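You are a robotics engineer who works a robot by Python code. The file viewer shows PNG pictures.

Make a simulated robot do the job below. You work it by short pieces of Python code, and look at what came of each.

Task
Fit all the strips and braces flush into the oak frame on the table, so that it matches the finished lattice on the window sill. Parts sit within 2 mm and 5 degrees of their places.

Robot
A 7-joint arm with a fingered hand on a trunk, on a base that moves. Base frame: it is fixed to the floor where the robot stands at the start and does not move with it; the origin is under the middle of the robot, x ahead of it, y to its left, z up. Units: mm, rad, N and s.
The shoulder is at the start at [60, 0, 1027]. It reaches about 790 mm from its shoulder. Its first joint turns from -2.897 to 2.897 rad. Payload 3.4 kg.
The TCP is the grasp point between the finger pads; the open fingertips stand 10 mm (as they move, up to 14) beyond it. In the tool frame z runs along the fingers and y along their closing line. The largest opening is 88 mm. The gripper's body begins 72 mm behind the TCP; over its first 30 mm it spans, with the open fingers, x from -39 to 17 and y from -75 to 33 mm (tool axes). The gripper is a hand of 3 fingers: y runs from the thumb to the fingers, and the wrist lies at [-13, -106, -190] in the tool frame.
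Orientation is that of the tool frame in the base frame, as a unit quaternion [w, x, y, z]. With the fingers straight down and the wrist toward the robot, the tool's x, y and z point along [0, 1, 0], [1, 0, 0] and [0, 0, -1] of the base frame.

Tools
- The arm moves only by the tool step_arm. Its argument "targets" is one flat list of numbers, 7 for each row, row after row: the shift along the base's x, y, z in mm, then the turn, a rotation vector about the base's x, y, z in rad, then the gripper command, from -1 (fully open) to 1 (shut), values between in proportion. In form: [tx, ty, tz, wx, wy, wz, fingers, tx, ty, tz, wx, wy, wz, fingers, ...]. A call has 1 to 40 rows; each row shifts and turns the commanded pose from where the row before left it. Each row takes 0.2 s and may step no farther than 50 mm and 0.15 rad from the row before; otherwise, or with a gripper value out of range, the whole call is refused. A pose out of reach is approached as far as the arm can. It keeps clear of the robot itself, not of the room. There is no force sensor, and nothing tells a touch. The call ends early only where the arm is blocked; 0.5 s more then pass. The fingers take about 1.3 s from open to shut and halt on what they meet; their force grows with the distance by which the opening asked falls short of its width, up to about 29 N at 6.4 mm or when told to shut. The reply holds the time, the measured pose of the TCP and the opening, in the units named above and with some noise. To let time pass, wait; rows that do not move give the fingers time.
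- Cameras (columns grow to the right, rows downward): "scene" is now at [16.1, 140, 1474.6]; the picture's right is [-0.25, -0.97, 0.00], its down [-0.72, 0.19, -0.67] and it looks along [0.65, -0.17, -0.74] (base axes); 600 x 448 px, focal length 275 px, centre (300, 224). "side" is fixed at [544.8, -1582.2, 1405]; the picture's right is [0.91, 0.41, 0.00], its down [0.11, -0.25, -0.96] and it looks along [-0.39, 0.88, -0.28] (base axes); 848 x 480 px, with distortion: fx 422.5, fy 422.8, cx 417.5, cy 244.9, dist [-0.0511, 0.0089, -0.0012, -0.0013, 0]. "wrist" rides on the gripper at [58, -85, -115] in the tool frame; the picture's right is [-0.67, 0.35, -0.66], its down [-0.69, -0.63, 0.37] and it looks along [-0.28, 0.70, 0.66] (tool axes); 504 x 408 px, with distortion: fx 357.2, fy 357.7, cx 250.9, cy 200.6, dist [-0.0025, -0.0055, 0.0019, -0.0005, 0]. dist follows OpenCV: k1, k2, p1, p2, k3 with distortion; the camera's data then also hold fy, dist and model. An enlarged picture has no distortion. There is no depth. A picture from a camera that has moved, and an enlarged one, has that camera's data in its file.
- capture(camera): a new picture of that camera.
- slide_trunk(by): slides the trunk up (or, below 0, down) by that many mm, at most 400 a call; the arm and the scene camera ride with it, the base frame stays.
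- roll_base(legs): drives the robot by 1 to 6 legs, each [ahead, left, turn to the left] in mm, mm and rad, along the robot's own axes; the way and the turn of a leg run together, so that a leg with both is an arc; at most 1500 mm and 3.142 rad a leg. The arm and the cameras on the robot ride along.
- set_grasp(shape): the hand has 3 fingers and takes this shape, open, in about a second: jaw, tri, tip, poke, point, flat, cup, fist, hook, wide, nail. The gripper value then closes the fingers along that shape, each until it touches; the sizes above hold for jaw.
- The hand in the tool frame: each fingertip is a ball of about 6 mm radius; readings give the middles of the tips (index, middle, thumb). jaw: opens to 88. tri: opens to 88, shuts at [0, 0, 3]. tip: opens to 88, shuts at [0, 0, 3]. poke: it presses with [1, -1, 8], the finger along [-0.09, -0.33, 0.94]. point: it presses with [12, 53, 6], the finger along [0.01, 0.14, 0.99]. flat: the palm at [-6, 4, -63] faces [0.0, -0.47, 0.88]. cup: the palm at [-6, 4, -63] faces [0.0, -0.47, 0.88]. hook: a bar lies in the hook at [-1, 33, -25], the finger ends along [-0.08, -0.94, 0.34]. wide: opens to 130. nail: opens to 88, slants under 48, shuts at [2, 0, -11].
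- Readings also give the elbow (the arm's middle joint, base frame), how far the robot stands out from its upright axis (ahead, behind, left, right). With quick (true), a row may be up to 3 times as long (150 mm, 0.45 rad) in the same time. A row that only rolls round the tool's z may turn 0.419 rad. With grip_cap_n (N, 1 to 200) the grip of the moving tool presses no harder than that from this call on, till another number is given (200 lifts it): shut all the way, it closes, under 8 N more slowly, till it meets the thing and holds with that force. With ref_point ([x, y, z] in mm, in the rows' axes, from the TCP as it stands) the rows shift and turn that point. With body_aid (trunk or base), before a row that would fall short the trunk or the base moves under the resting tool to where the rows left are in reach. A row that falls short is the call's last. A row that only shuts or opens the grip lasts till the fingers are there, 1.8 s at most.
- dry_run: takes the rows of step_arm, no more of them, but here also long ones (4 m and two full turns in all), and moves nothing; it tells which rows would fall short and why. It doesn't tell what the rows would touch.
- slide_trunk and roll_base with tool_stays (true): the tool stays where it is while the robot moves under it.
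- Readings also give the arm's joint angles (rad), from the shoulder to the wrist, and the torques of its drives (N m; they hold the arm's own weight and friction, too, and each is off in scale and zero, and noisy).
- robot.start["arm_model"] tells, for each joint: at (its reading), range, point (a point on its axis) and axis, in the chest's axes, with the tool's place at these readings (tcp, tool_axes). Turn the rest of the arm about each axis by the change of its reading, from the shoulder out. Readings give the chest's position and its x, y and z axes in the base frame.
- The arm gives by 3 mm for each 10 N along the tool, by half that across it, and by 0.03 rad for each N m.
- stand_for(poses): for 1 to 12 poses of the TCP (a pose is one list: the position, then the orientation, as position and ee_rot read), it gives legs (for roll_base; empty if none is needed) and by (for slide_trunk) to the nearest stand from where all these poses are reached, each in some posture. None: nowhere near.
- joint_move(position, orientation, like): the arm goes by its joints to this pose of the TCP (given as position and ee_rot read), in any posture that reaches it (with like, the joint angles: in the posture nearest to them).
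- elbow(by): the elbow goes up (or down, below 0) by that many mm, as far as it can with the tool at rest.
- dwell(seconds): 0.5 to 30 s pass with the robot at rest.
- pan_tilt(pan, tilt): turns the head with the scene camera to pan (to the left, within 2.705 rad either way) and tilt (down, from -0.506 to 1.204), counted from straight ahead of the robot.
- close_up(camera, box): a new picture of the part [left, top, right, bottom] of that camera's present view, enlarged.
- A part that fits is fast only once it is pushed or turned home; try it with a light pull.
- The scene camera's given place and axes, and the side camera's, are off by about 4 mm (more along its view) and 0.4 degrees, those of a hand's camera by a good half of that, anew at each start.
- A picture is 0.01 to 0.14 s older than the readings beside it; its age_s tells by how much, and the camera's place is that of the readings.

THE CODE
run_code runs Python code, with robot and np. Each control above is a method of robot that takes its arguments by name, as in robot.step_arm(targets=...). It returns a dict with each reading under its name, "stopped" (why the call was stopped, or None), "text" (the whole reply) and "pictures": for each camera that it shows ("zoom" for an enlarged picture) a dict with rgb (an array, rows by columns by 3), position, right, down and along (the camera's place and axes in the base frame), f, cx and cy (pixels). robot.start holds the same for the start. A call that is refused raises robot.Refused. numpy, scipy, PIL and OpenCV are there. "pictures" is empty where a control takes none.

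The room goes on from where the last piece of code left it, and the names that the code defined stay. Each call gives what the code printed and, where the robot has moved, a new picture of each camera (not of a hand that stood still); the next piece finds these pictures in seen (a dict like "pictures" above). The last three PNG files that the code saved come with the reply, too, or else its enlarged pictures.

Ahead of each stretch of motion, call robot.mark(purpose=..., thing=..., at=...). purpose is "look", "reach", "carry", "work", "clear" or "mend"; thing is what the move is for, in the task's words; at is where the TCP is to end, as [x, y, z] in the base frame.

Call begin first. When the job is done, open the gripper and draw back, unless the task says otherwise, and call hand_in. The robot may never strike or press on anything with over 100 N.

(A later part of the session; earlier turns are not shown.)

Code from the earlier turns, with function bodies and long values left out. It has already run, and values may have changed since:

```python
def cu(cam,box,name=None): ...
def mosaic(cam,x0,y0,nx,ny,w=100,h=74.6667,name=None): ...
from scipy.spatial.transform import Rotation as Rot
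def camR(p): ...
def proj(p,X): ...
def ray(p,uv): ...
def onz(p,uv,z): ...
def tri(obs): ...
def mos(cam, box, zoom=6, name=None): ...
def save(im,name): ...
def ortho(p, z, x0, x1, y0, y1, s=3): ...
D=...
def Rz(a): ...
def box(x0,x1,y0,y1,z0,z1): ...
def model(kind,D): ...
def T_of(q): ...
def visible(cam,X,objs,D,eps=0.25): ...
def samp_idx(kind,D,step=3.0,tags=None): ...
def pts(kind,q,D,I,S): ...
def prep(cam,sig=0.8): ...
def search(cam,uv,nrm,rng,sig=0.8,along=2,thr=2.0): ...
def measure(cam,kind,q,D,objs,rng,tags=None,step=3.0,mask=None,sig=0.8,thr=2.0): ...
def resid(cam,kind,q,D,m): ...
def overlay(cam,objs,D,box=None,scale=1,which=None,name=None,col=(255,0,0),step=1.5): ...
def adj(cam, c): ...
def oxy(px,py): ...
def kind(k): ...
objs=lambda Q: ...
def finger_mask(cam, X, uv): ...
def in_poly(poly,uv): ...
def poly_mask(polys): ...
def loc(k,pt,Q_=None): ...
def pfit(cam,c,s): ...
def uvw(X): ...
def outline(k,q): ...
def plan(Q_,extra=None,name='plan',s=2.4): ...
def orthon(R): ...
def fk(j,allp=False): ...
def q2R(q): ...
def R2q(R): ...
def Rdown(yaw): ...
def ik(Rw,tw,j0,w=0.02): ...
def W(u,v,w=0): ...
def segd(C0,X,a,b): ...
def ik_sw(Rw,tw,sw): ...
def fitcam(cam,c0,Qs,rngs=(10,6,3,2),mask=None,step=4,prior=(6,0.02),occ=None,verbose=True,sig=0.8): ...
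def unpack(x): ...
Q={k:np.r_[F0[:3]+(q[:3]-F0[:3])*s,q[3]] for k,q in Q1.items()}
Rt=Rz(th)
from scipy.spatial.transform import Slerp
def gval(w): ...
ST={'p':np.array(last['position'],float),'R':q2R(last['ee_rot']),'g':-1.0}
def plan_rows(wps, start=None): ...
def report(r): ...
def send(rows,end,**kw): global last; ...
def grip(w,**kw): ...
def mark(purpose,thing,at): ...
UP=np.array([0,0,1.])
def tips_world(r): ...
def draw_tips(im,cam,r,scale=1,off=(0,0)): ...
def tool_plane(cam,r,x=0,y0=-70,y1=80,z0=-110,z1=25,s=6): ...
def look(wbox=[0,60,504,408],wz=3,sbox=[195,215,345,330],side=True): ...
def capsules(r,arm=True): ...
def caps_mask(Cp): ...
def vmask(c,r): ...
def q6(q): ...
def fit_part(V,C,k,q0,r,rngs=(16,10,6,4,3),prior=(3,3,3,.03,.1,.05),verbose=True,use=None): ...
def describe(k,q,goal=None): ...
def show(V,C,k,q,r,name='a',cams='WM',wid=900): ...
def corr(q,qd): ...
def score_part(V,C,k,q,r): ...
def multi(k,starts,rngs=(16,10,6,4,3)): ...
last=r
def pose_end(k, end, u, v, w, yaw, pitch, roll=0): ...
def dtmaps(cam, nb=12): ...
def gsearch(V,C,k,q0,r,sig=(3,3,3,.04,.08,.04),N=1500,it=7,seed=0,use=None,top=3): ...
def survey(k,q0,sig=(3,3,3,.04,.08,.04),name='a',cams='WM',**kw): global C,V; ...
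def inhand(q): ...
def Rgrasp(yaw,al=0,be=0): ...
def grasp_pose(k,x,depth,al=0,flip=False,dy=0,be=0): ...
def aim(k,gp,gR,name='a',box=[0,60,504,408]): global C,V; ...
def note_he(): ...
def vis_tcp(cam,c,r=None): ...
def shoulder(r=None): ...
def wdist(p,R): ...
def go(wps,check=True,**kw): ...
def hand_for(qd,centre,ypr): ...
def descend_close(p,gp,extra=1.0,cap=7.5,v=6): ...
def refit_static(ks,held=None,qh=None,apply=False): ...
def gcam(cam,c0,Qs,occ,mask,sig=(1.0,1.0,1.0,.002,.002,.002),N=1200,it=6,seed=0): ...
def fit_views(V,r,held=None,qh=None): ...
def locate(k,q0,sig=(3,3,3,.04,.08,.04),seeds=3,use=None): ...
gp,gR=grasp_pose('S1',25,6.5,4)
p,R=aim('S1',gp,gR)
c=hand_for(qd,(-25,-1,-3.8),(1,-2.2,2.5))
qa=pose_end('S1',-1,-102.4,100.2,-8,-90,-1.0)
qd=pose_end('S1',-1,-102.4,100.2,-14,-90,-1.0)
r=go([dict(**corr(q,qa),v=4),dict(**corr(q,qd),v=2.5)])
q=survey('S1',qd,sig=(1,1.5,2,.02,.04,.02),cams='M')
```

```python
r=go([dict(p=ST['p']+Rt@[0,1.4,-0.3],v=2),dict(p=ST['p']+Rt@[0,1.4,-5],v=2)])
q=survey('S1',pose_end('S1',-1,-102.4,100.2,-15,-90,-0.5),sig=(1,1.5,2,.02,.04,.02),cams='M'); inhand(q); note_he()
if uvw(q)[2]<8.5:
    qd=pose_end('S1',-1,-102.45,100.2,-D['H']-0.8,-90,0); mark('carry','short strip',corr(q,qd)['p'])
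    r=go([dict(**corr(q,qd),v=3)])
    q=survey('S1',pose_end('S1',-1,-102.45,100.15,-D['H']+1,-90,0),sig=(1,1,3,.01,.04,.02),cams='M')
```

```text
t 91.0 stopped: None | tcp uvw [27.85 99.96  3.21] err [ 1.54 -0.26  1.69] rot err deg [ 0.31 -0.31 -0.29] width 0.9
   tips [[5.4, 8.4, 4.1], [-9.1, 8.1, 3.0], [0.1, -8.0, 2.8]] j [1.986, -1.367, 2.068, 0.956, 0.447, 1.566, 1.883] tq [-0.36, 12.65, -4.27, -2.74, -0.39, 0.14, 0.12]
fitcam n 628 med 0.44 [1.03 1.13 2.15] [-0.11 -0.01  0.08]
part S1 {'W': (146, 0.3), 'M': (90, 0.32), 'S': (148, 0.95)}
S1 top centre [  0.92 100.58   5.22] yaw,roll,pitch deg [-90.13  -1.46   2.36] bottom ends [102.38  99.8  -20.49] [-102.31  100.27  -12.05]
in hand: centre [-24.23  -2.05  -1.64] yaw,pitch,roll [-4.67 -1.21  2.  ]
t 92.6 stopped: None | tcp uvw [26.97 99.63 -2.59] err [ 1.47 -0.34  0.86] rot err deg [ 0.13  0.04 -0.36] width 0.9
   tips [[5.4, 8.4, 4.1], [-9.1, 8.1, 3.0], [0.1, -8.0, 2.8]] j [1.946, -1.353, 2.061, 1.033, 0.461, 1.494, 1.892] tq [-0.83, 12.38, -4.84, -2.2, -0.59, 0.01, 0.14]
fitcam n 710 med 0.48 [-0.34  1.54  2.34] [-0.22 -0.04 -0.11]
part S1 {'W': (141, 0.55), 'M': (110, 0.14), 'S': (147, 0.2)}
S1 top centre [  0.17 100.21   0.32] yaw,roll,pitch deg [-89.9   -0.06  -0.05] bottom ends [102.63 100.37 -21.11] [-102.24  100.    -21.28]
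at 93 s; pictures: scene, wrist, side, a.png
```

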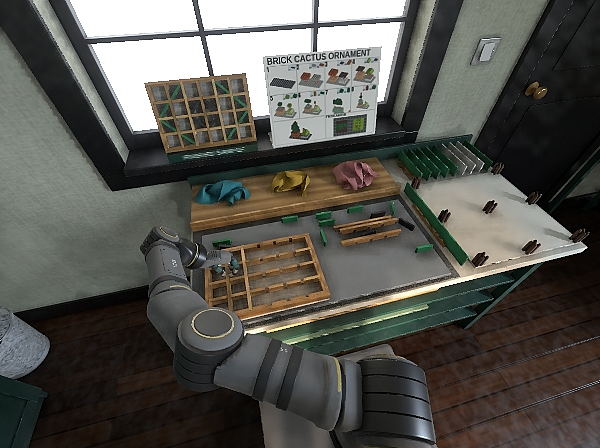

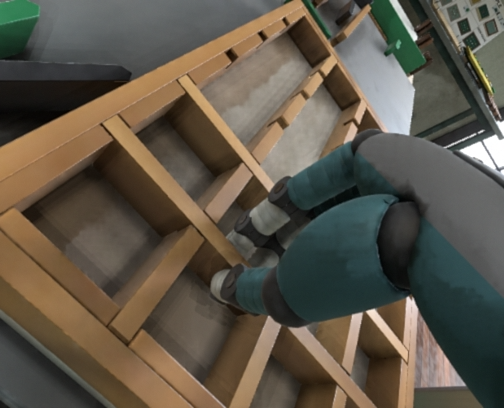

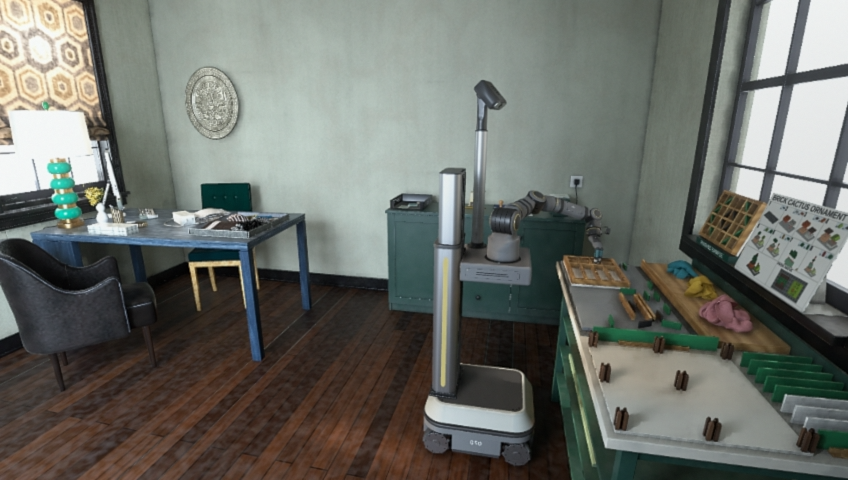

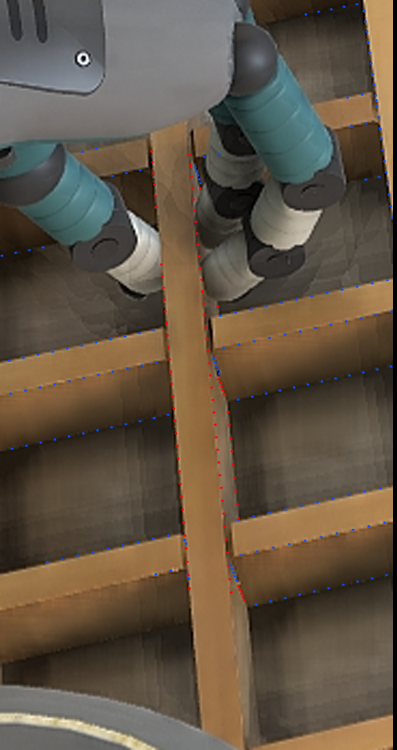

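```python
def release(w=13,press=1.0):
    d=-UP*press; g=gval(w)
    return send([[*d,0,0,0,1.0],[0,0,0,0,0,0,g]],dict(p=ST['p']+d,g=g))
Q['S1']=np.r_[W(0.1,100.2,-0.15),Q['F'][3]-np.pi/2]
mark('clear','short strip',ST['p']+UP*40)
r=release(13,1.2)
gp,gR=grasp_pose('S4',74,7.5,4)
mark('reach','short strip',gp)
r=go([dict(p=ST['p']+UP*45,v=22,r=25),dict(p=gp+UP*65,R=gR,v=45,r=42),dict(p=gp+UP*19+Rt@[0.3,0.8,0],v=20)])
p,R=aim('S4',gp,gR); note_he()
```

```text
t 94.3 stopped: None | tcp uvw [26.54 99.51 -3.09] err [ 1.04 -0.46  1.56] rot err deg [ 0.12 -0.07 -0.36] width 14.4
   tips [[4.4, 12.2, 2.5], [-9.4, 12.7, 2.5], [-0.1, -13.2, 2.0]] j [1.941, -1.354, 2.061, 1.038, 0.461, 1.491, 1.894] tq [-0.66, 12.65, -4.7, -2.44, -0.44, 0.16, 0.08]
t 99.1 stopped: None | tcp uvw [  55.38 -281.89    6.51] err [-0.23 -1.58 -0.22] rot err deg [ 0.19 -0.01 -0.41] width 14.3
   tips [[4.4, 12.2, 2.5], [-9.4, 12.7, 2.5], [-0.1, -13.2, 2.0]] j [2.824, -0.757, 2.258, 2.018, -1.222, -0.716, 1.248] tq [-0.29, 8.63, -3.26, -3.1, 0.34, -0.18, 0.05]
fitcam n 713 med 0.31 [-1.27 -1.44 -0.14] [-0.21 -0.17  0.09]
vision tcp - grasp (uvw) [-0.34 -1.67 19.03] rot [ 0.12  0.11 -0.23]
at 99 s; pictures: scene, wrist, side, a.png
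```

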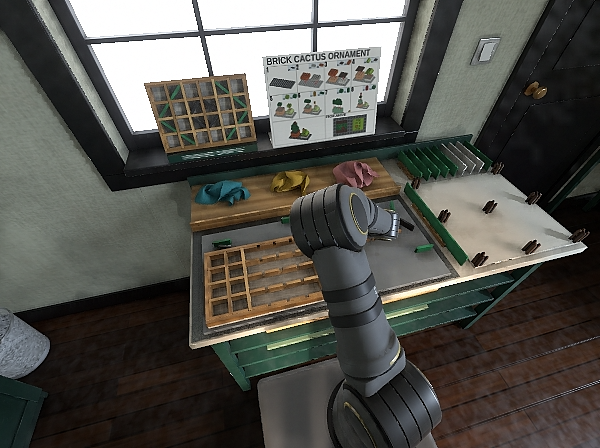

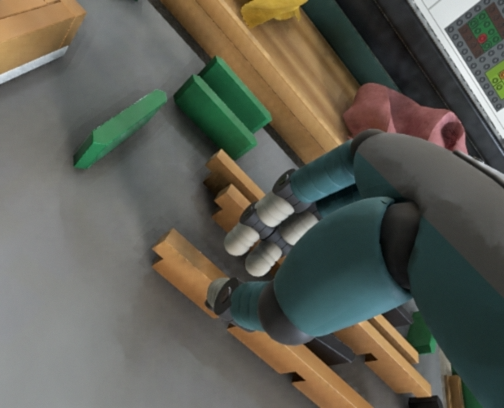

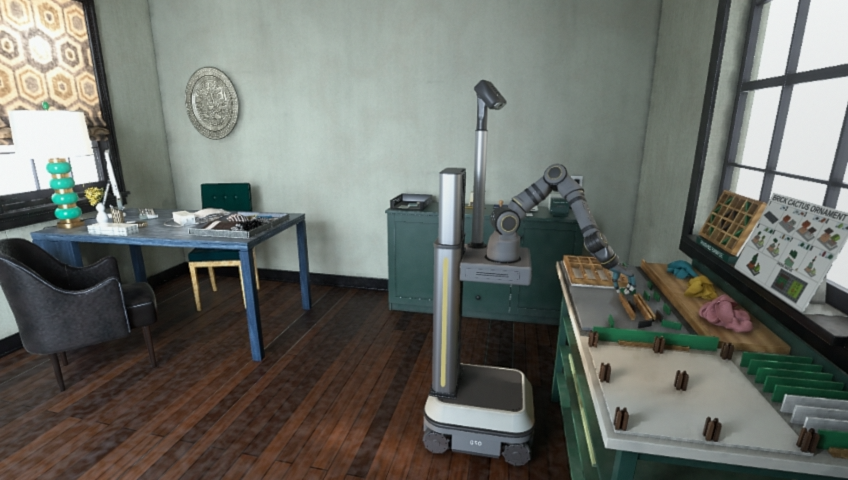

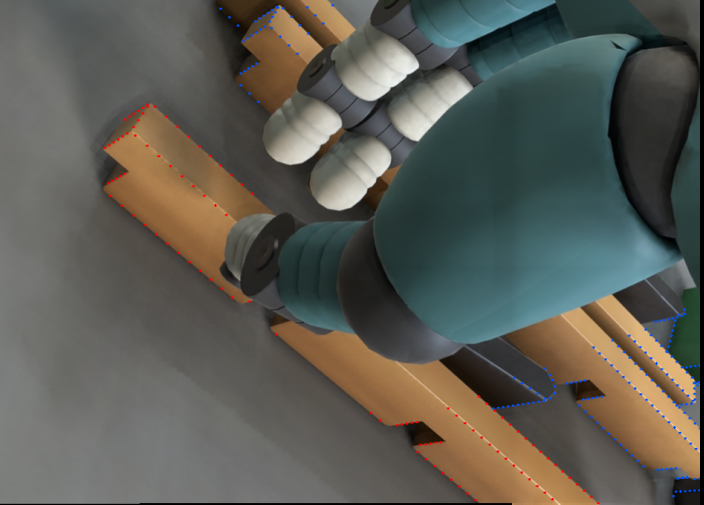

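```python
r=descend_close(p,gp,extra=0.5,cap=7.9)
assert 0.3<r['width']<7
mark('carry','short strip',W(74,0,25))
Rp=Rot.from_rotvec(Rt@[-np.radians(5),0,0]).as_matrix()
r=go([dict(p=ST['p']+UP*12+Rt@[-4,0,0],R=Rp@ST['R'],v=8,r=6),dict(p=ST['p']+UP*52+Rt@[-6,0,0],v=14)])
q0=q6(Q['S4']); q0[:3]+=UP*50+Rt@[-6,0,0]
q=survey('S4',q0,sig=(5,3,7,.06,.1,.08),sbox=[300,205,460,300],cams='W'); inhand(q); note_he()
```

```text
t 101.7 stopped: None | tcp uvw [  56.38 -278.93  -10.09] err [ 0.42 -0.28  2.71] rot err deg [ 0.19 -0.01 -0.41] width 5.2
   tips [[4.9, 7.2, 3.2], [-8.8, 7.3, 4.9], [0.1, -9.5, 1.7]] j [2.752, -0.894, 2.183, 2.009, -1.11, -0.805, 1.257] tq [-0.75, 8.89, -3.86, -2.88, 0.36, -0.09, 0.1]
t 103.9 stopped: None | tcp uvw [  50.79 -280.37   41.31] err [ 0.83 -1.72  2.11] rot err deg [-0.14  0.5  -0.28] width 4.6
   tips [[3.9, 7.5, 2.8], [-9.6, 6.1, 3.2], [0.2, -9.6, 2.4]] j [2.529, -0.869, 1.932, 2.066, -1.23, -0.812, 1.386] tq [-0.94, 8.44, -4.78, -3.15, 0.25, 0.0, 0.14]
fitcam n 606 med 0.33 [-0.08 -0.5  -0.18] [-0.18 -0.11 -0.02]
part S4 {'W': (106, 0.55), 'M': (24, 0.17), 'S': (266, 0.4)}
S4 top centre [  44.56 -357.35   42.46] yaw,roll,pitch deg [-3.37  1.8  -0.01] bottom ends [  49.91 -255.05   20.97] [  37.86 -459.56   20.94]
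in hand: centre [-76.23  -6.72   3.33] yaw,pitch,roll [-3.52 -4.82  5.61]
at 104 s; pictures: scene, wrist, side, a.png
```

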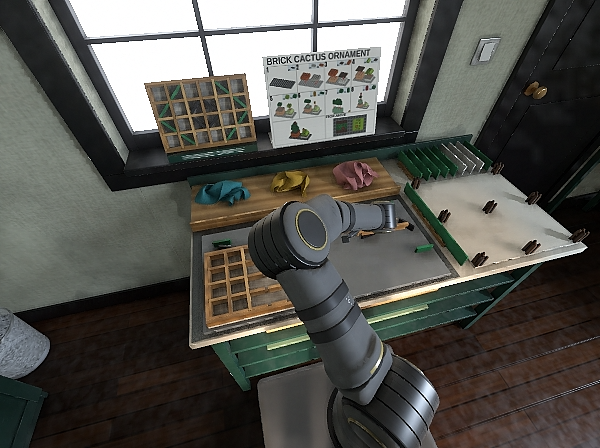

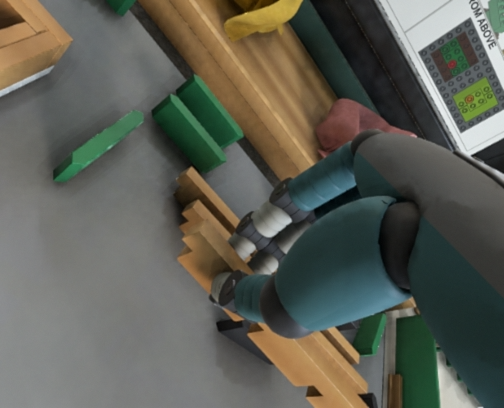

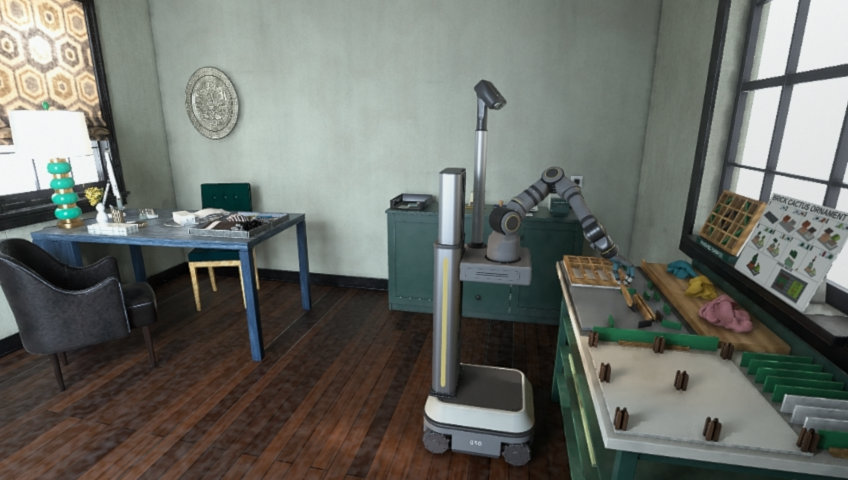

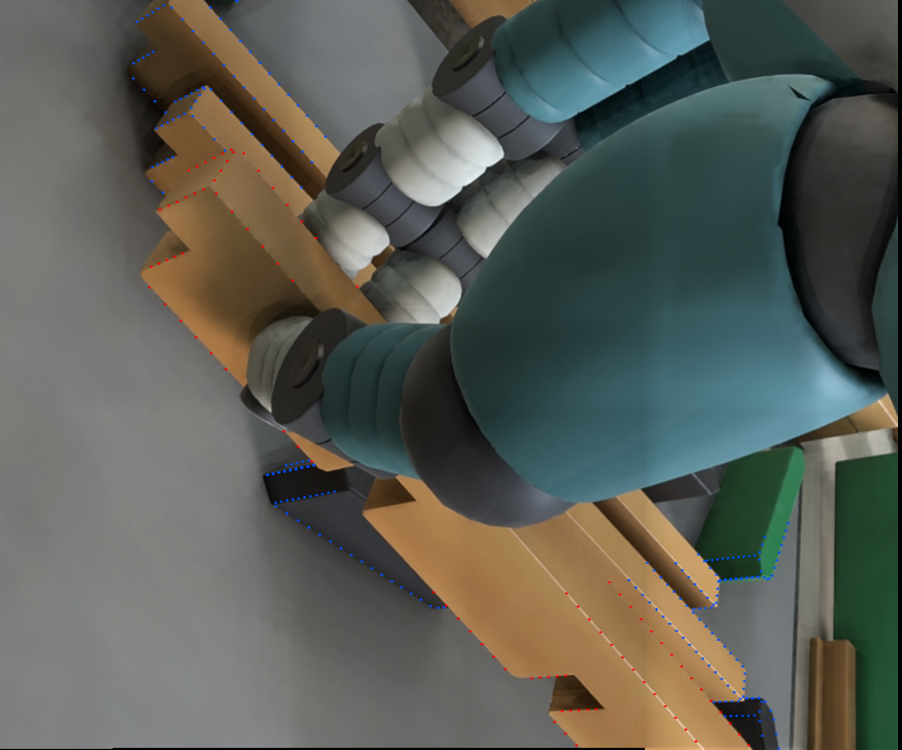

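```python
qd=pose_end('S4',-1,-102.4,0,9,-90,0)
c=corr(q,qd)
r=go([dict(p=c['p']+UP*18,R=c['R'],v=40,r=18),dict(p=c['p'],v=12)])
q=survey('S4',qd,sig=(3,6,5,.06,.08,.06)); inhand(q); note_he()
```

```text
t 108.4 stopped: None | tcp uvw [79.61  0.08 29.41] err [0.69 0.95 2.14] rot err deg [ 0.2  -0.1   0.17] width 5.6
   tips [[4.5, 6.6, 2.7], [-8.9, 5.5, 2.0], [1.7, -10.6, 2.2]] j [2.244, -1.197, 2.314, 1.009, 0.084, 1.461, 1.831] tq [-1.2, 12.62, -3.98, -3.4, -0.43, 0.15, 0.05]
fitcam n 912 med 0.43 [1.03 0.54 3.06] [-0.07 -0.05  0.  ]
part S4 {'W': (97, 0.49), 'M': (58, 0.29), 'S': (256, 0.41)}
S4 top centre [ 1.29  8.04 27.08] yaw,roll,pitch deg [-94.    -4.76  -3.19] bottom ends [104.38  -0.95  11.37] [-99.68  13.3   -0.02]
in hand: centre [-74.83 -13.99   6.22] yaw,pitch,roll [-8.28 -7.4   1.76]
at 108 s; pictures: scene, wrist, side, a.png
```

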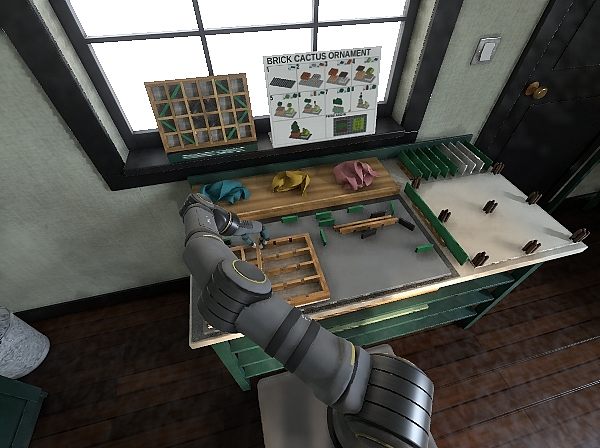

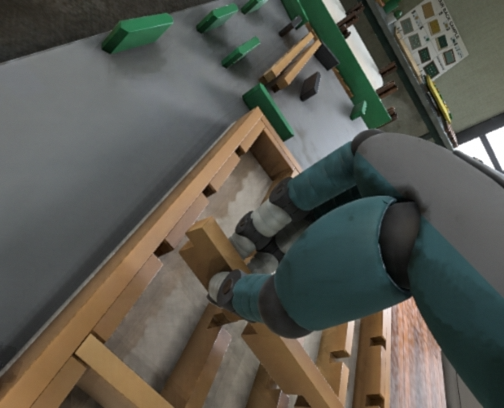

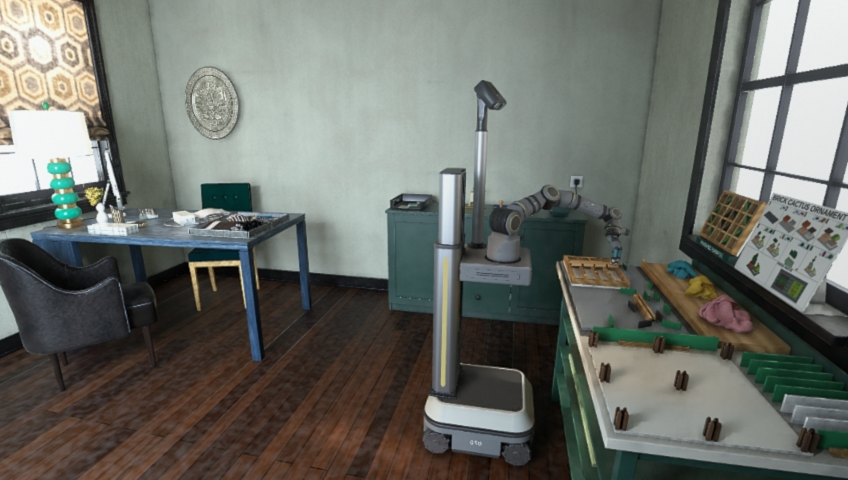

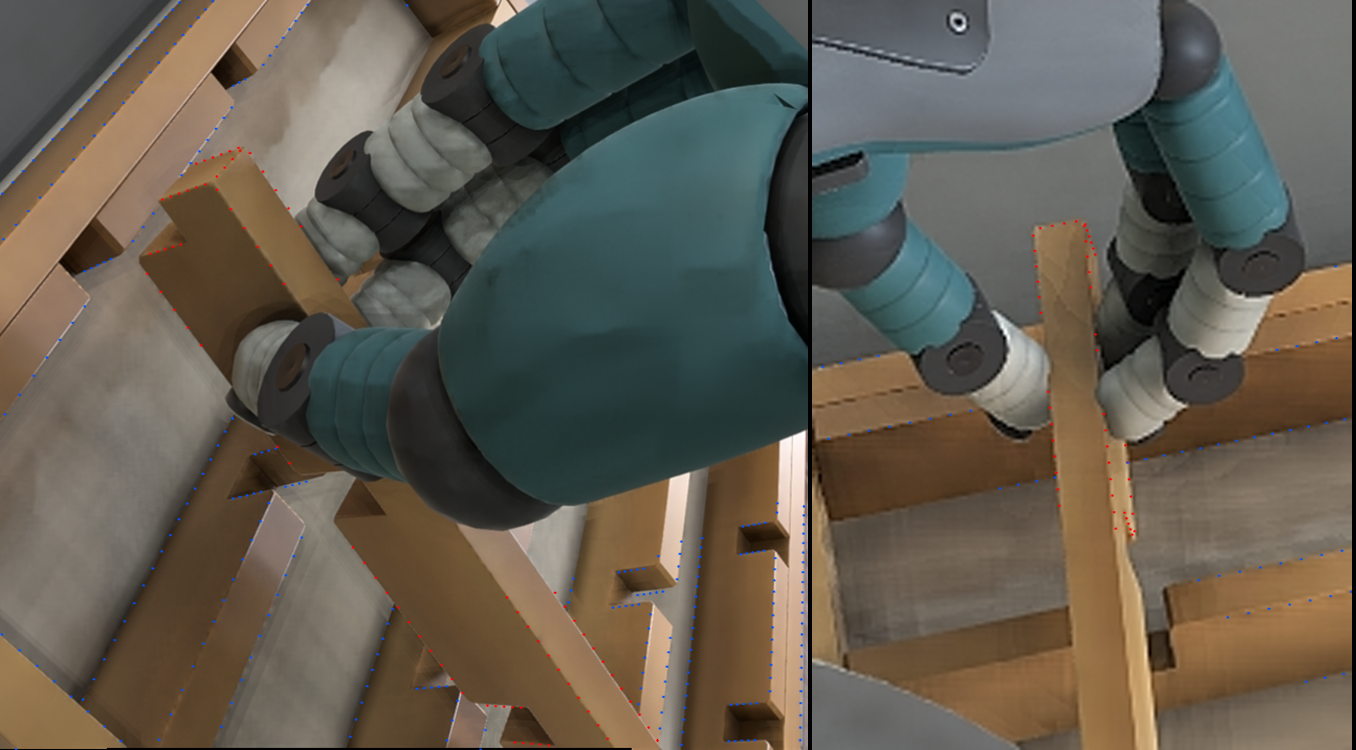

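```python
qa=pose_end('S4',-1,-102.3,0.2,2,-90,-1.2); qd=pose_end('S4',-1,-102.3,0.2,-6.5,-90,-1.0)
r=go([dict(**corr(q,qa),v=10),dict(**corr(q,qd),v=5)])
q=survey('S4',qd,sig=(2,4,3,.04,.06,.03)); inhand(q); note_he()
```

```text
t 110.4 stopped: None | tcp uvw [78.05 -2.67 15.11] err [0.29 0.25 1.37] rot err deg [ 0.14 -0.14 -0.14] width 4.6
   tips [[4.5, 6.6, 2.7], [-8.9, 5.5, 2.0], [0.0, -10.4, 2.0]] j [2.231, -1.171, 2.295, 1.103, 0.157, 1.351, 1.719] tq [-0.24, 12.69, -4.03, -4.14, -0.45, -0.06, 0.17]
fitcam n 810 med 0.44 [2.24 1.46 2.09] [-0.03 -0.12 -0.01]
part S4 {'W': (95, 0.51), 'M': (54, 0.22), 'S': (271, 0.38)}
S4 top centre [-0.08 -2.11 16.31] yaw,roll,pitch deg [-89.13  -0.46  -0.92] bottom ends [102.68  -0.73  -3.55] [-102.14   -3.83   -6.85]
in hand: centre [-75.84 -12.45   5.94] yaw,pitch,roll [-7.1  -7.22  1.21]
at 110 s; pictures: scene, wrist, side, a.png
```

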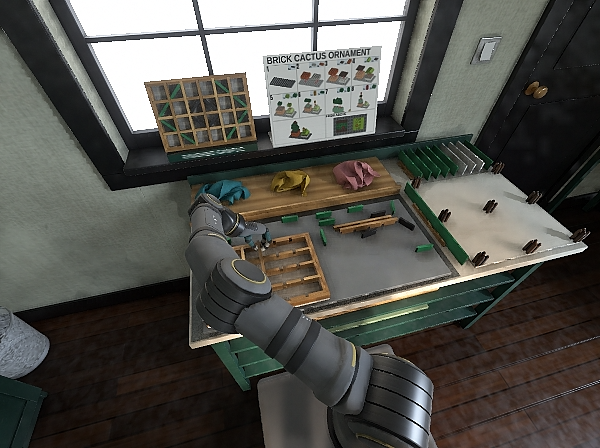

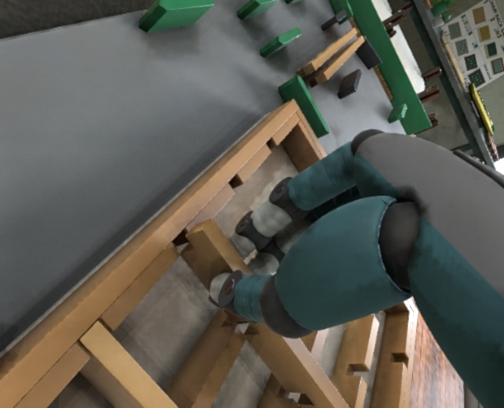

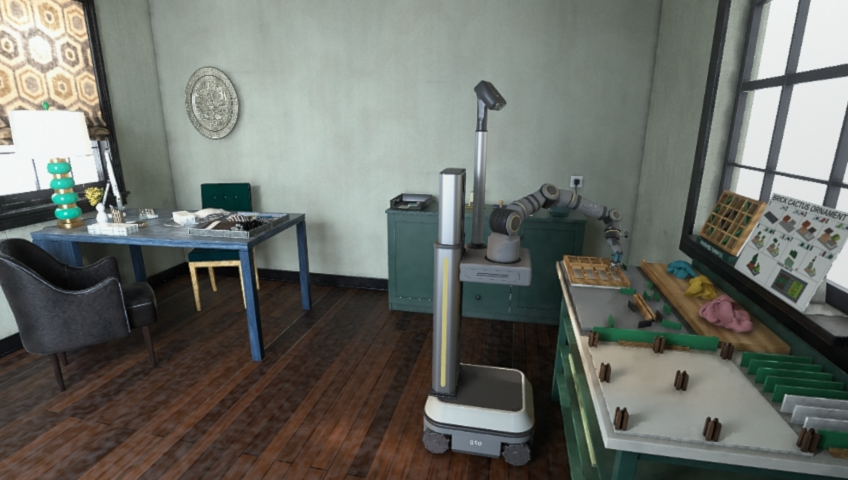

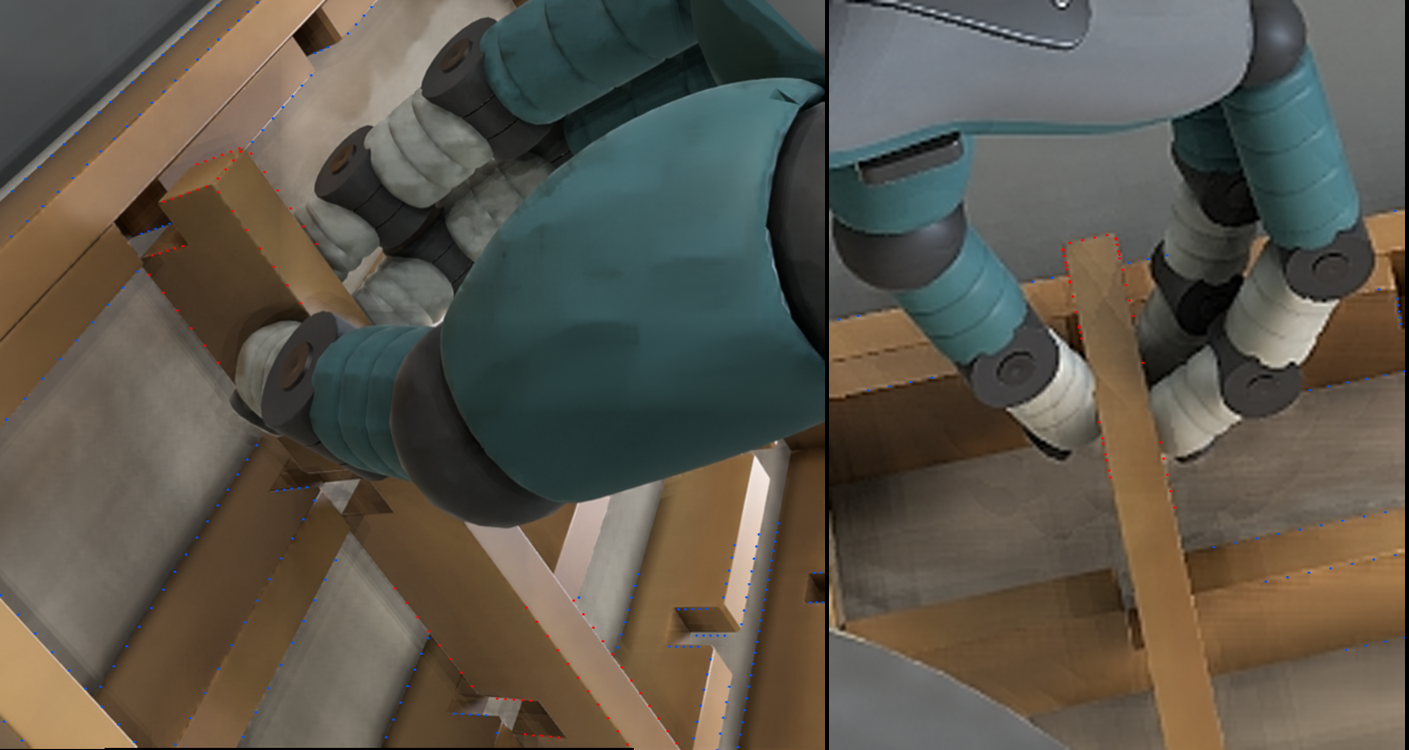

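```python
_caps0=capsules
def capsules(r,arm=True):
    Cp=_caps0(r,arm)
    if arm:
        for i,rad in zip(range(-6,0),(70,44,54,42,37,50)): Cp[i]=(Cp[i][0],Cp[i][1],rad)
    return Cp
qa=pose_end('S4',-1,-102.4,0.2,-8.5,-90,-1.3); qd=pose_end('S4',-1,-102.4,0.2,-14,-90,-1.3)
r=go([dict(**corr(q,qa),v=3),dict(**corr(q,qd),v=2.5)])
q=survey('S4',qd,sig=(1,2,2,.02,.04,.02)); inhand(q); note_he()
```

```text
t 111.8 stopped: None | tcp uvw [78.63 -3.29 10.11] err [ 1.28 -1.54  2.35] rot err deg [ 0.3  -0.02 -0.12] width 4.6
   tips [[4.5, 6.6, 2.7], [-10.0, 5.1, 2.2], [0.0, -10.4, 2.0]] j [2.234, -1.178, 2.299, 1.101, 0.173, 1.347, 1.733] tq [-0.75, 12.26, -3.91, -3.41, -0.34, 0.05, 0.12]
fitcam n 726 med 0.48 [1.26 1.09 1.42] [-0.02 -0.06  0.11]
part S4 {'W': (98, 0.54), 'M': (104, 0.25), 'S': (231, 0.27)}
S4 top centre [-0.05  0.49 11.21] yaw,roll,pitch deg [-90.     0.    -0.81] bottom ends [102.68   0.5   -8.85] [-102.16    0.49  -11.76]
in hand: centre [-75.67 -12.52   5.57] yaw,pitch,roll [-7.1  -6.9   1.02]
at 112 s; pictures: scene, wrist, side, a.png
```

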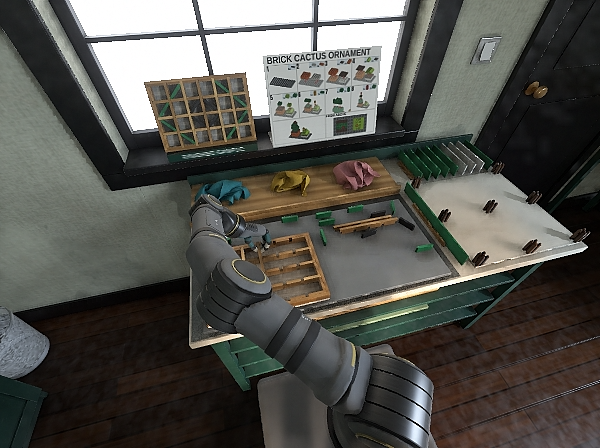

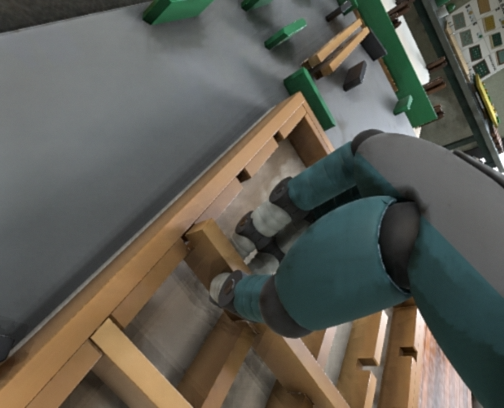

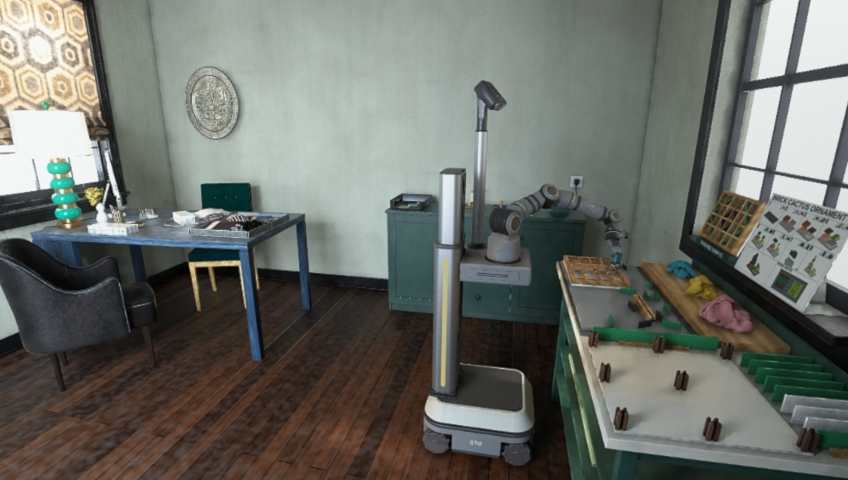

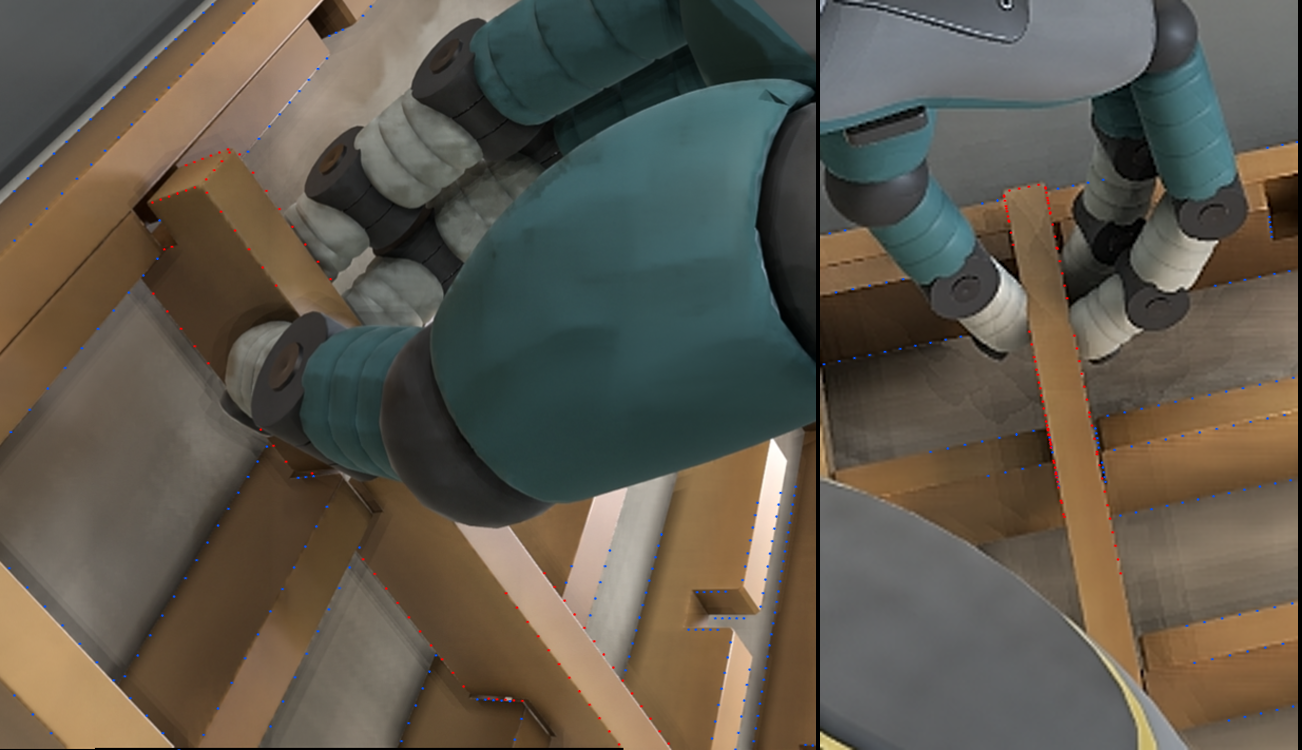

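```python
qd=pose_end('S4',-1,-102.45,0.2,-19,-90,-1.2)
r=go([dict(**corr(q,qd),v=2.5)])
q=survey('S4',qd,sig=(1,1,3,.01,.03,.02),cams='M')
if uvw(q)[2]<7.5 and uvw(T_of(q)[0]@[-102,0,-21.5]+q[:3])[2]<-14:
    qd=pose_end('S4',-1,-102.45,0.2,-D['H']-1.8,-90,-0.2); mark('carry','short strip',corr(q,qd)['p'])
    r=go([dict(**corr(q,qd),v=3)])
    q=survey('S4',pose_end('S4',-1,-102.45,0.15,-D['H']+1,-90,0),sig=(1,1,3,.01,.04,.02),cams='M')
```

```text
t 112.7 stopped: None | tcp uvw [79.36 -1.19  2.51] err [2.43 0.86 0.78] rot err deg [ 0.06 -0.09 -0.22] width 4.6
   tips [[4.5, 6.6, 2.7], [-10.0, 5.1, 2.2], [0.0, -10.4, 2.0]] j [2.231, -1.19, 2.297, 1.107, 0.176, 1.33, 1.742] tq [-0.87, 12.54, -4.33, -3.29, -0.49, -0.07, 0.15]
fitcam n 695 med 0.51 [0.76 1.13 1.34] [-0.06 -0.23  0.  ]
part S4 {'W': (79, 0.44), 'M': (105, 0.13), 'S': (205, 0.29)}
S4 top centre [-0.59  0.19  3.23] yaw,roll,pitch deg [-89.92   0.07  -1.86] bottom ends [102.49   0.35 -14.95] [-102.27    0.07  -21.61]
t 114.0 stopped: None | tcp uvw [77.75 -1.08 -3.69] err [0.41 1.07 1.5 ] rot err deg [ 0.3  -0.03 -0.04] width 3.5
   tips [[5.1, 7.0, 2.8], [-9.7, 4.7, 2.8], [0.0, -10.4, 2.0]] j [2.255, -1.215, 2.309, 1.066, 0.187, 1.356, 1.728] tq [-0.08, 11.23, -3.29, -2.96, -0.23, 0.07, 0.07]
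fitcam n 665 med 0.54 [0.43 1.67 2.39] [-0.01 -0.1   0.01]
part S4 {'W': (66, 0.39), 'M': (85, 0.32), 'S': (197, 0.33)}
S4 top centre [ 0.13 -0.19 -0.03] yaw,roll,pitch deg [-90.02   1.92   0.15] bottom ends [102.5    0.49 -21.8 ] [-102.36    0.58  -21.26]
at 114 s; pictures: scene, wrist, side, a.png
```

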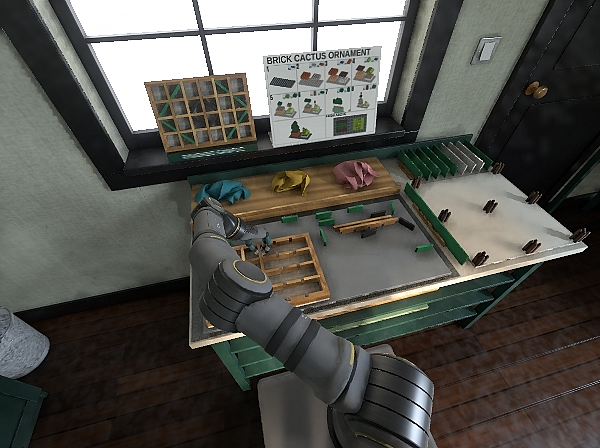

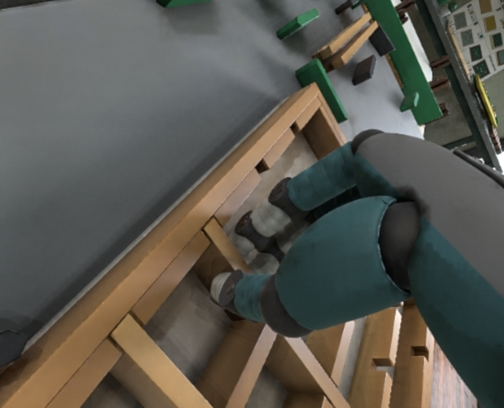

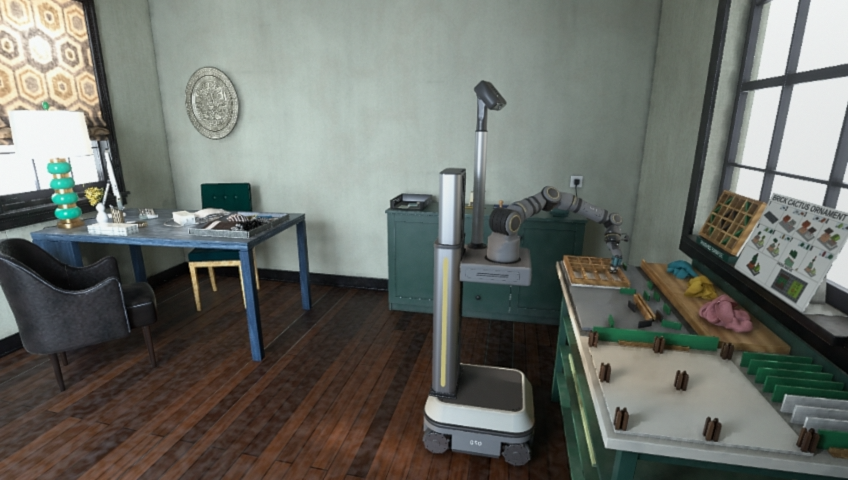

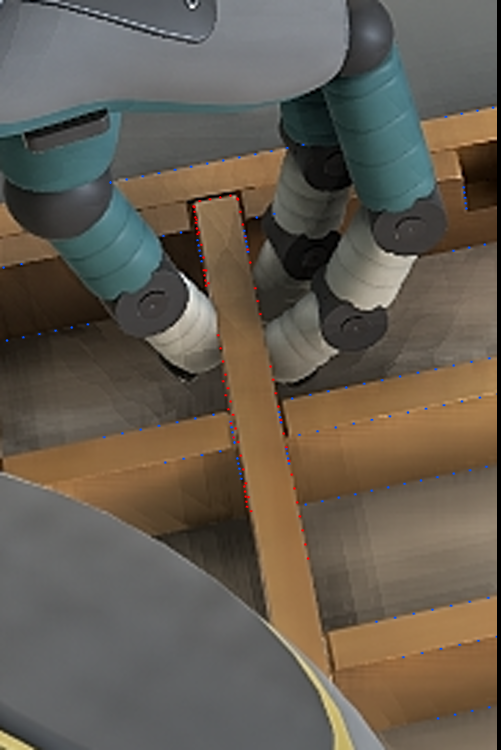

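```python
Q['S4']=np.r_[W(0.1,0.2,-0.15),Q['F'][3]-np.pi/2]
mark('clear','short strip',ST['p']+UP*40)
r=release(13,0.0)
gp,gR=grasp_pose('S2',94.8,6.8,9)
gR=Rz(np.radians(1.0))@gR
mark('reach','short strip',gp)
r=go([dict(p=ST['p']+UP*45,v=22,r=25),dict(p=gp+UP*65,R=gR,v=45,r=42),dict(p=gp+UP*17+Rt@[0.3,1.2,0],v=20)])
p,R=aim('S2',gp,gR); note_he()
```

```text
t 115.3 stopped: None | tcp uvw [80.18 -1.66 -4.59] err [2.84 0.49 0.6 ] rot err deg [ 0.3  -0.03 -0.04] width 13.0
   tips [[5.3, 12.1, 3.1], [-10.7, 11.8, 3.0], [0.0, -12.7, 1.7]] j [2.257, -1.216, 2.309, 1.066, 0.187, 1.354, 1.728] tq [-0.68, 13.05, -3.94, -3.48, -0.43, 0.19, 0.09]
would fall short: row 12 (row 12: joint 3 at its end (1 is at the shoulder); short by 21.0 mm and 0.122 rad; another posture of the arm reaches the last pose; with body_aid the robot looks for a place from which the rows are in reach)
fingertips at the last pose, as now bent (base frame): [[727.0, 82.0, 812.0], [730.0, 67.0, 812.0], [704.0, 72.0, 810.0]]
Traceback (most recent call last):
  File "code73", line 8, in <module>
    r=go([dict(p=ST['p']+UP*45,v=22,r=25),dict(p=gp+UP*65,R=gR,v=45,r=42),dict(p=gp+UP*17+Rt@[0.3,1.2,0],v=20)])
RuntimeError: not in reach
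at 115 s; pictures: scene, wrist, side
```

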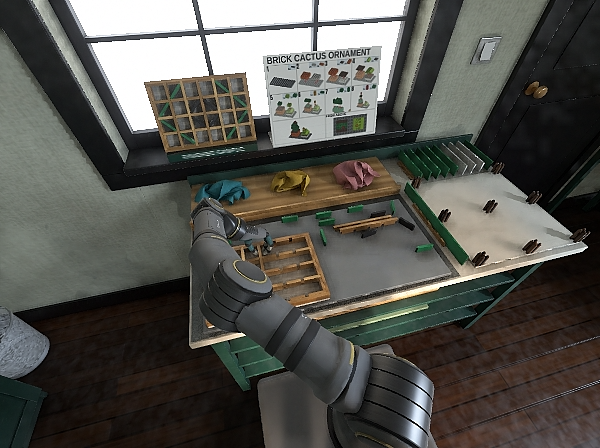

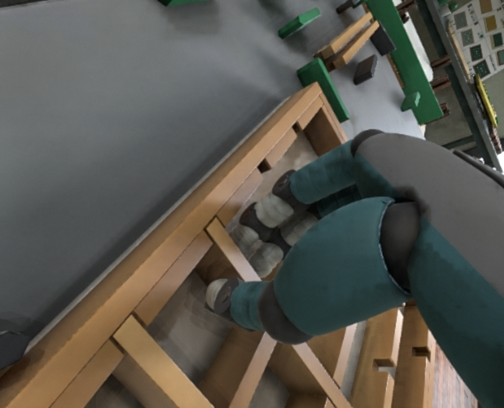

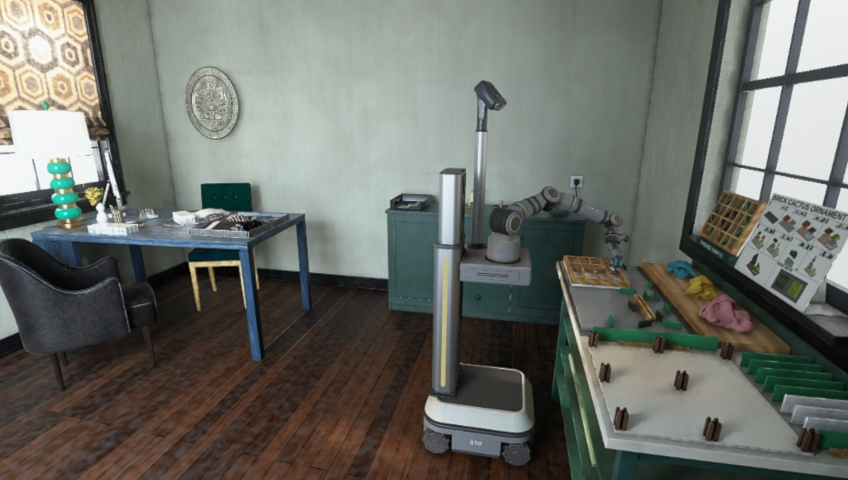

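```python
src=r'''
def feasible(wps):
    rows,end=plan_rows(wps); p=ST['p'].copy();R=ST['R'].copy();ds=[]
    for w in rows:
        p=p+w[:3];R=Rot.from_rotvec(w[3:6]).as_matrix()@R; ds.append(wdist(p,R))
    if min(ds[1:])<243 or max(ds)>565 or len(rows)>40: return False,'dist %d %d n %d'%(min(ds),max(ds),len(rows))
    t=robot.dry_run(targets=[float(v) for v in rows.ravel()])['text']
    return t.startswith('every row is in reach\n'),t.split('\n')[0][:110]
def via(first,lastwps,opts=None,v=45,verbose=True):
    # first: waypoints out, lastwps: waypoints in; tries middle points until the dry run passes
    A=first[-1];B=lastwps[0]; RA=[w['R'] for w in first if w.get('R') is not None]; RA=RA[-1] if RA else ST['R']; RB=B['R']
    sl=Slerp([0,1],Rot.from_matrix([RA,RB]))
    opts=opts or [(f,al,du) for al in(-12,0,-22) for du in(0,30,60) for f in(0.5,0.7,0.3)]
    for f,al,du in opts:
        Rm=sl(f).as_matrix()@Rot.from_rotvec([-np.radians(al),0,0]).as_matrix()
        pm=(A['p']+B['p'])/2+Rt@[du,0,0]+UP*4
        wps=first+[dict(p=pm,R=Rm,g=B.get('g'),v=v,r=150)]+lastwps
        ok,t=feasible(wps)
        if ok:
            if verbose: print('via',f,al,du)
            return wps
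    raise RuntimeError('no path: '+t)
'''
open('lib10.py','w').write(src); exec(src)
wps=via([dict(p=ST['p']+UP*45,v=22,r=25)],[dict(p=gp+UP*65,R=gR,v=45,r=42),dict(p=gp+UP*17+Rt@[0.3,1.2,0],v=20)])
r=go(wps)
p,R=aim('S2',gp,gR); note_he()
```

```text
via 0.5 -12 0
t 119.5 stopped: None | tcp uvw [ 118.98 -256.79    6.41] err [ 0.05 -0.81  0.97] rot err deg [ 0.23  0.33 -0.3 ] width 13.6
   tips [[5.3, 12.1, 3.1], [-9.4, 11.6, 2.8], [0.0, -12.7, 1.7]] j [2.813, -0.869, 2.316, 1.841, 2.04, 0.684, -1.857] tq [-1.09, 9.99, -3.73, -3.41, 0.36, 0.33, 0.03]
fitcam n 476 med 0.29 [-0.25 -0.37  0.19] [-0.34 -0.09 -0.  ]
vision tcp - grasp (uvw) [ 0.55 -0.09 17.14] rot [ 0.14  0.36 -0.3 ]
at 120 s; pictures: scene, wrist, side, a.png
```

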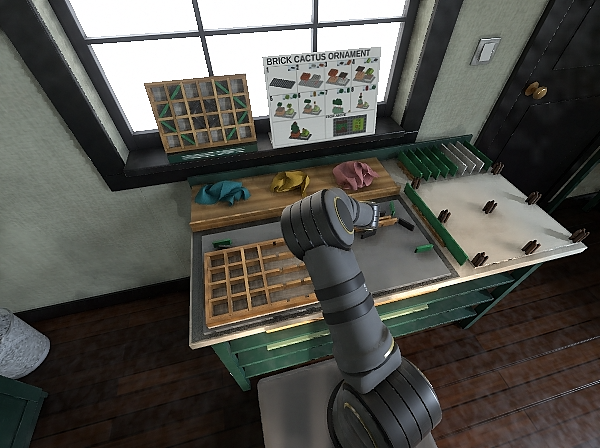

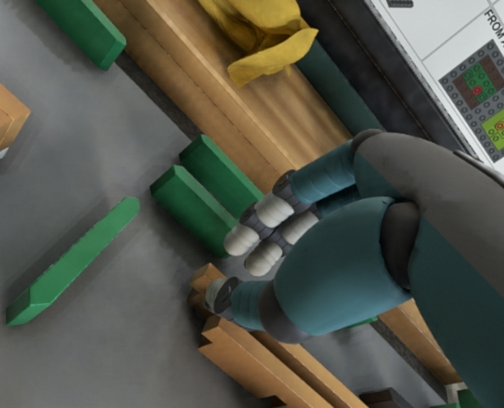

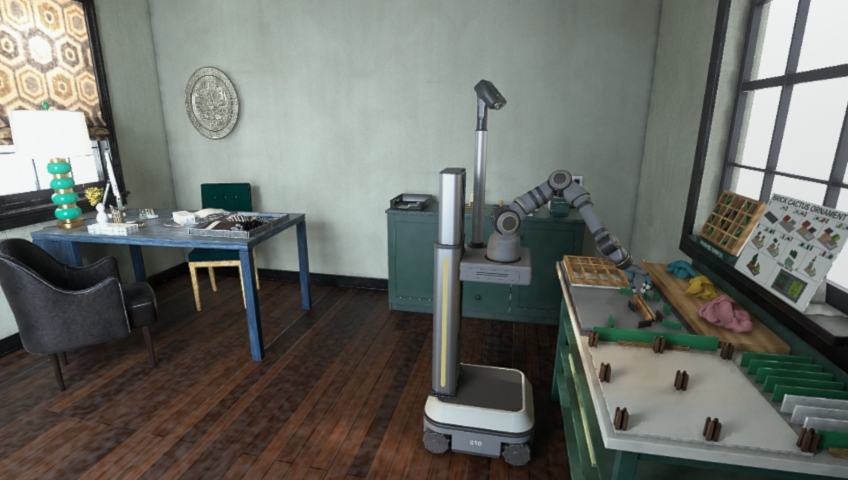

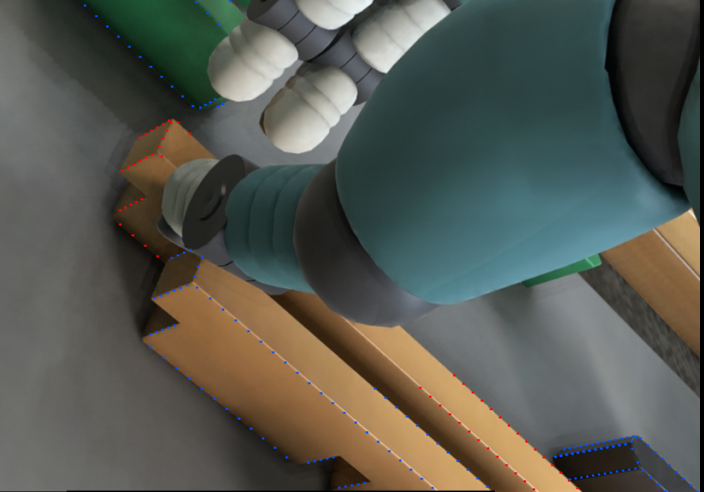

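```python
e=p-gp; eh=e*[1,1,0]
r=go([dict(p=ST['p']-eh-UP*3,v=5,r=1.5),dict(p=ST['p']-e-UP*0.3,v=5)])
p,R=aim('S2',gp,gR); note_he()
print('tips',uvw(np.array(last['fingertips'])@R.T+p)); refit_static(['S2','S3','G4']);
```

```text
t 120.8 stopped: None | tcp uvw [ 119.08 -257.32  -10.29] err [ 0.71 -1.42  1.72] rot err deg [ 0.23  0.33 -0.3 ] width 13.6
   tips [[5.3, 12.1, 3.1], [-9.4, 11.6, 2.8], [0.0, -12.7, 1.7]] j [2.742, -0.997, 2.22, 1.829, 2.135, 0.771, -1.826] tq [-1.1, 9.9, -4.61, -3.31, 0.39, 0.32, 0.14]
fitcam n 411 med 0.40 [-1.27 -1.06 -0.23] [-0.44  0.08 -0.02]
vision tcp - grasp (uvw) [ 1.07 -0.16  0.29] rot [ 0.08  0.34 -0.44]
tips [[ 132.08 -251.92  -12.51]
 [ 131.68 -266.63  -12.31]
 [ 107.4  -257.46  -14.87]]
S2 [ 118.63 -351.86   -8.11] moved [ 0.    0.12 -0.  ] dyaw 0.03
S3 [ 103.28 -367.49   -7.97] moved [-0.13  0.19  0.14] dyaw -0.02
G4 [ 153.2  -238.16   -8.1 ] moved [ 0.28 -0.01 -0.09] dyaw 0.03
at 121 s; pictures: scene, wrist, side, a.png
```

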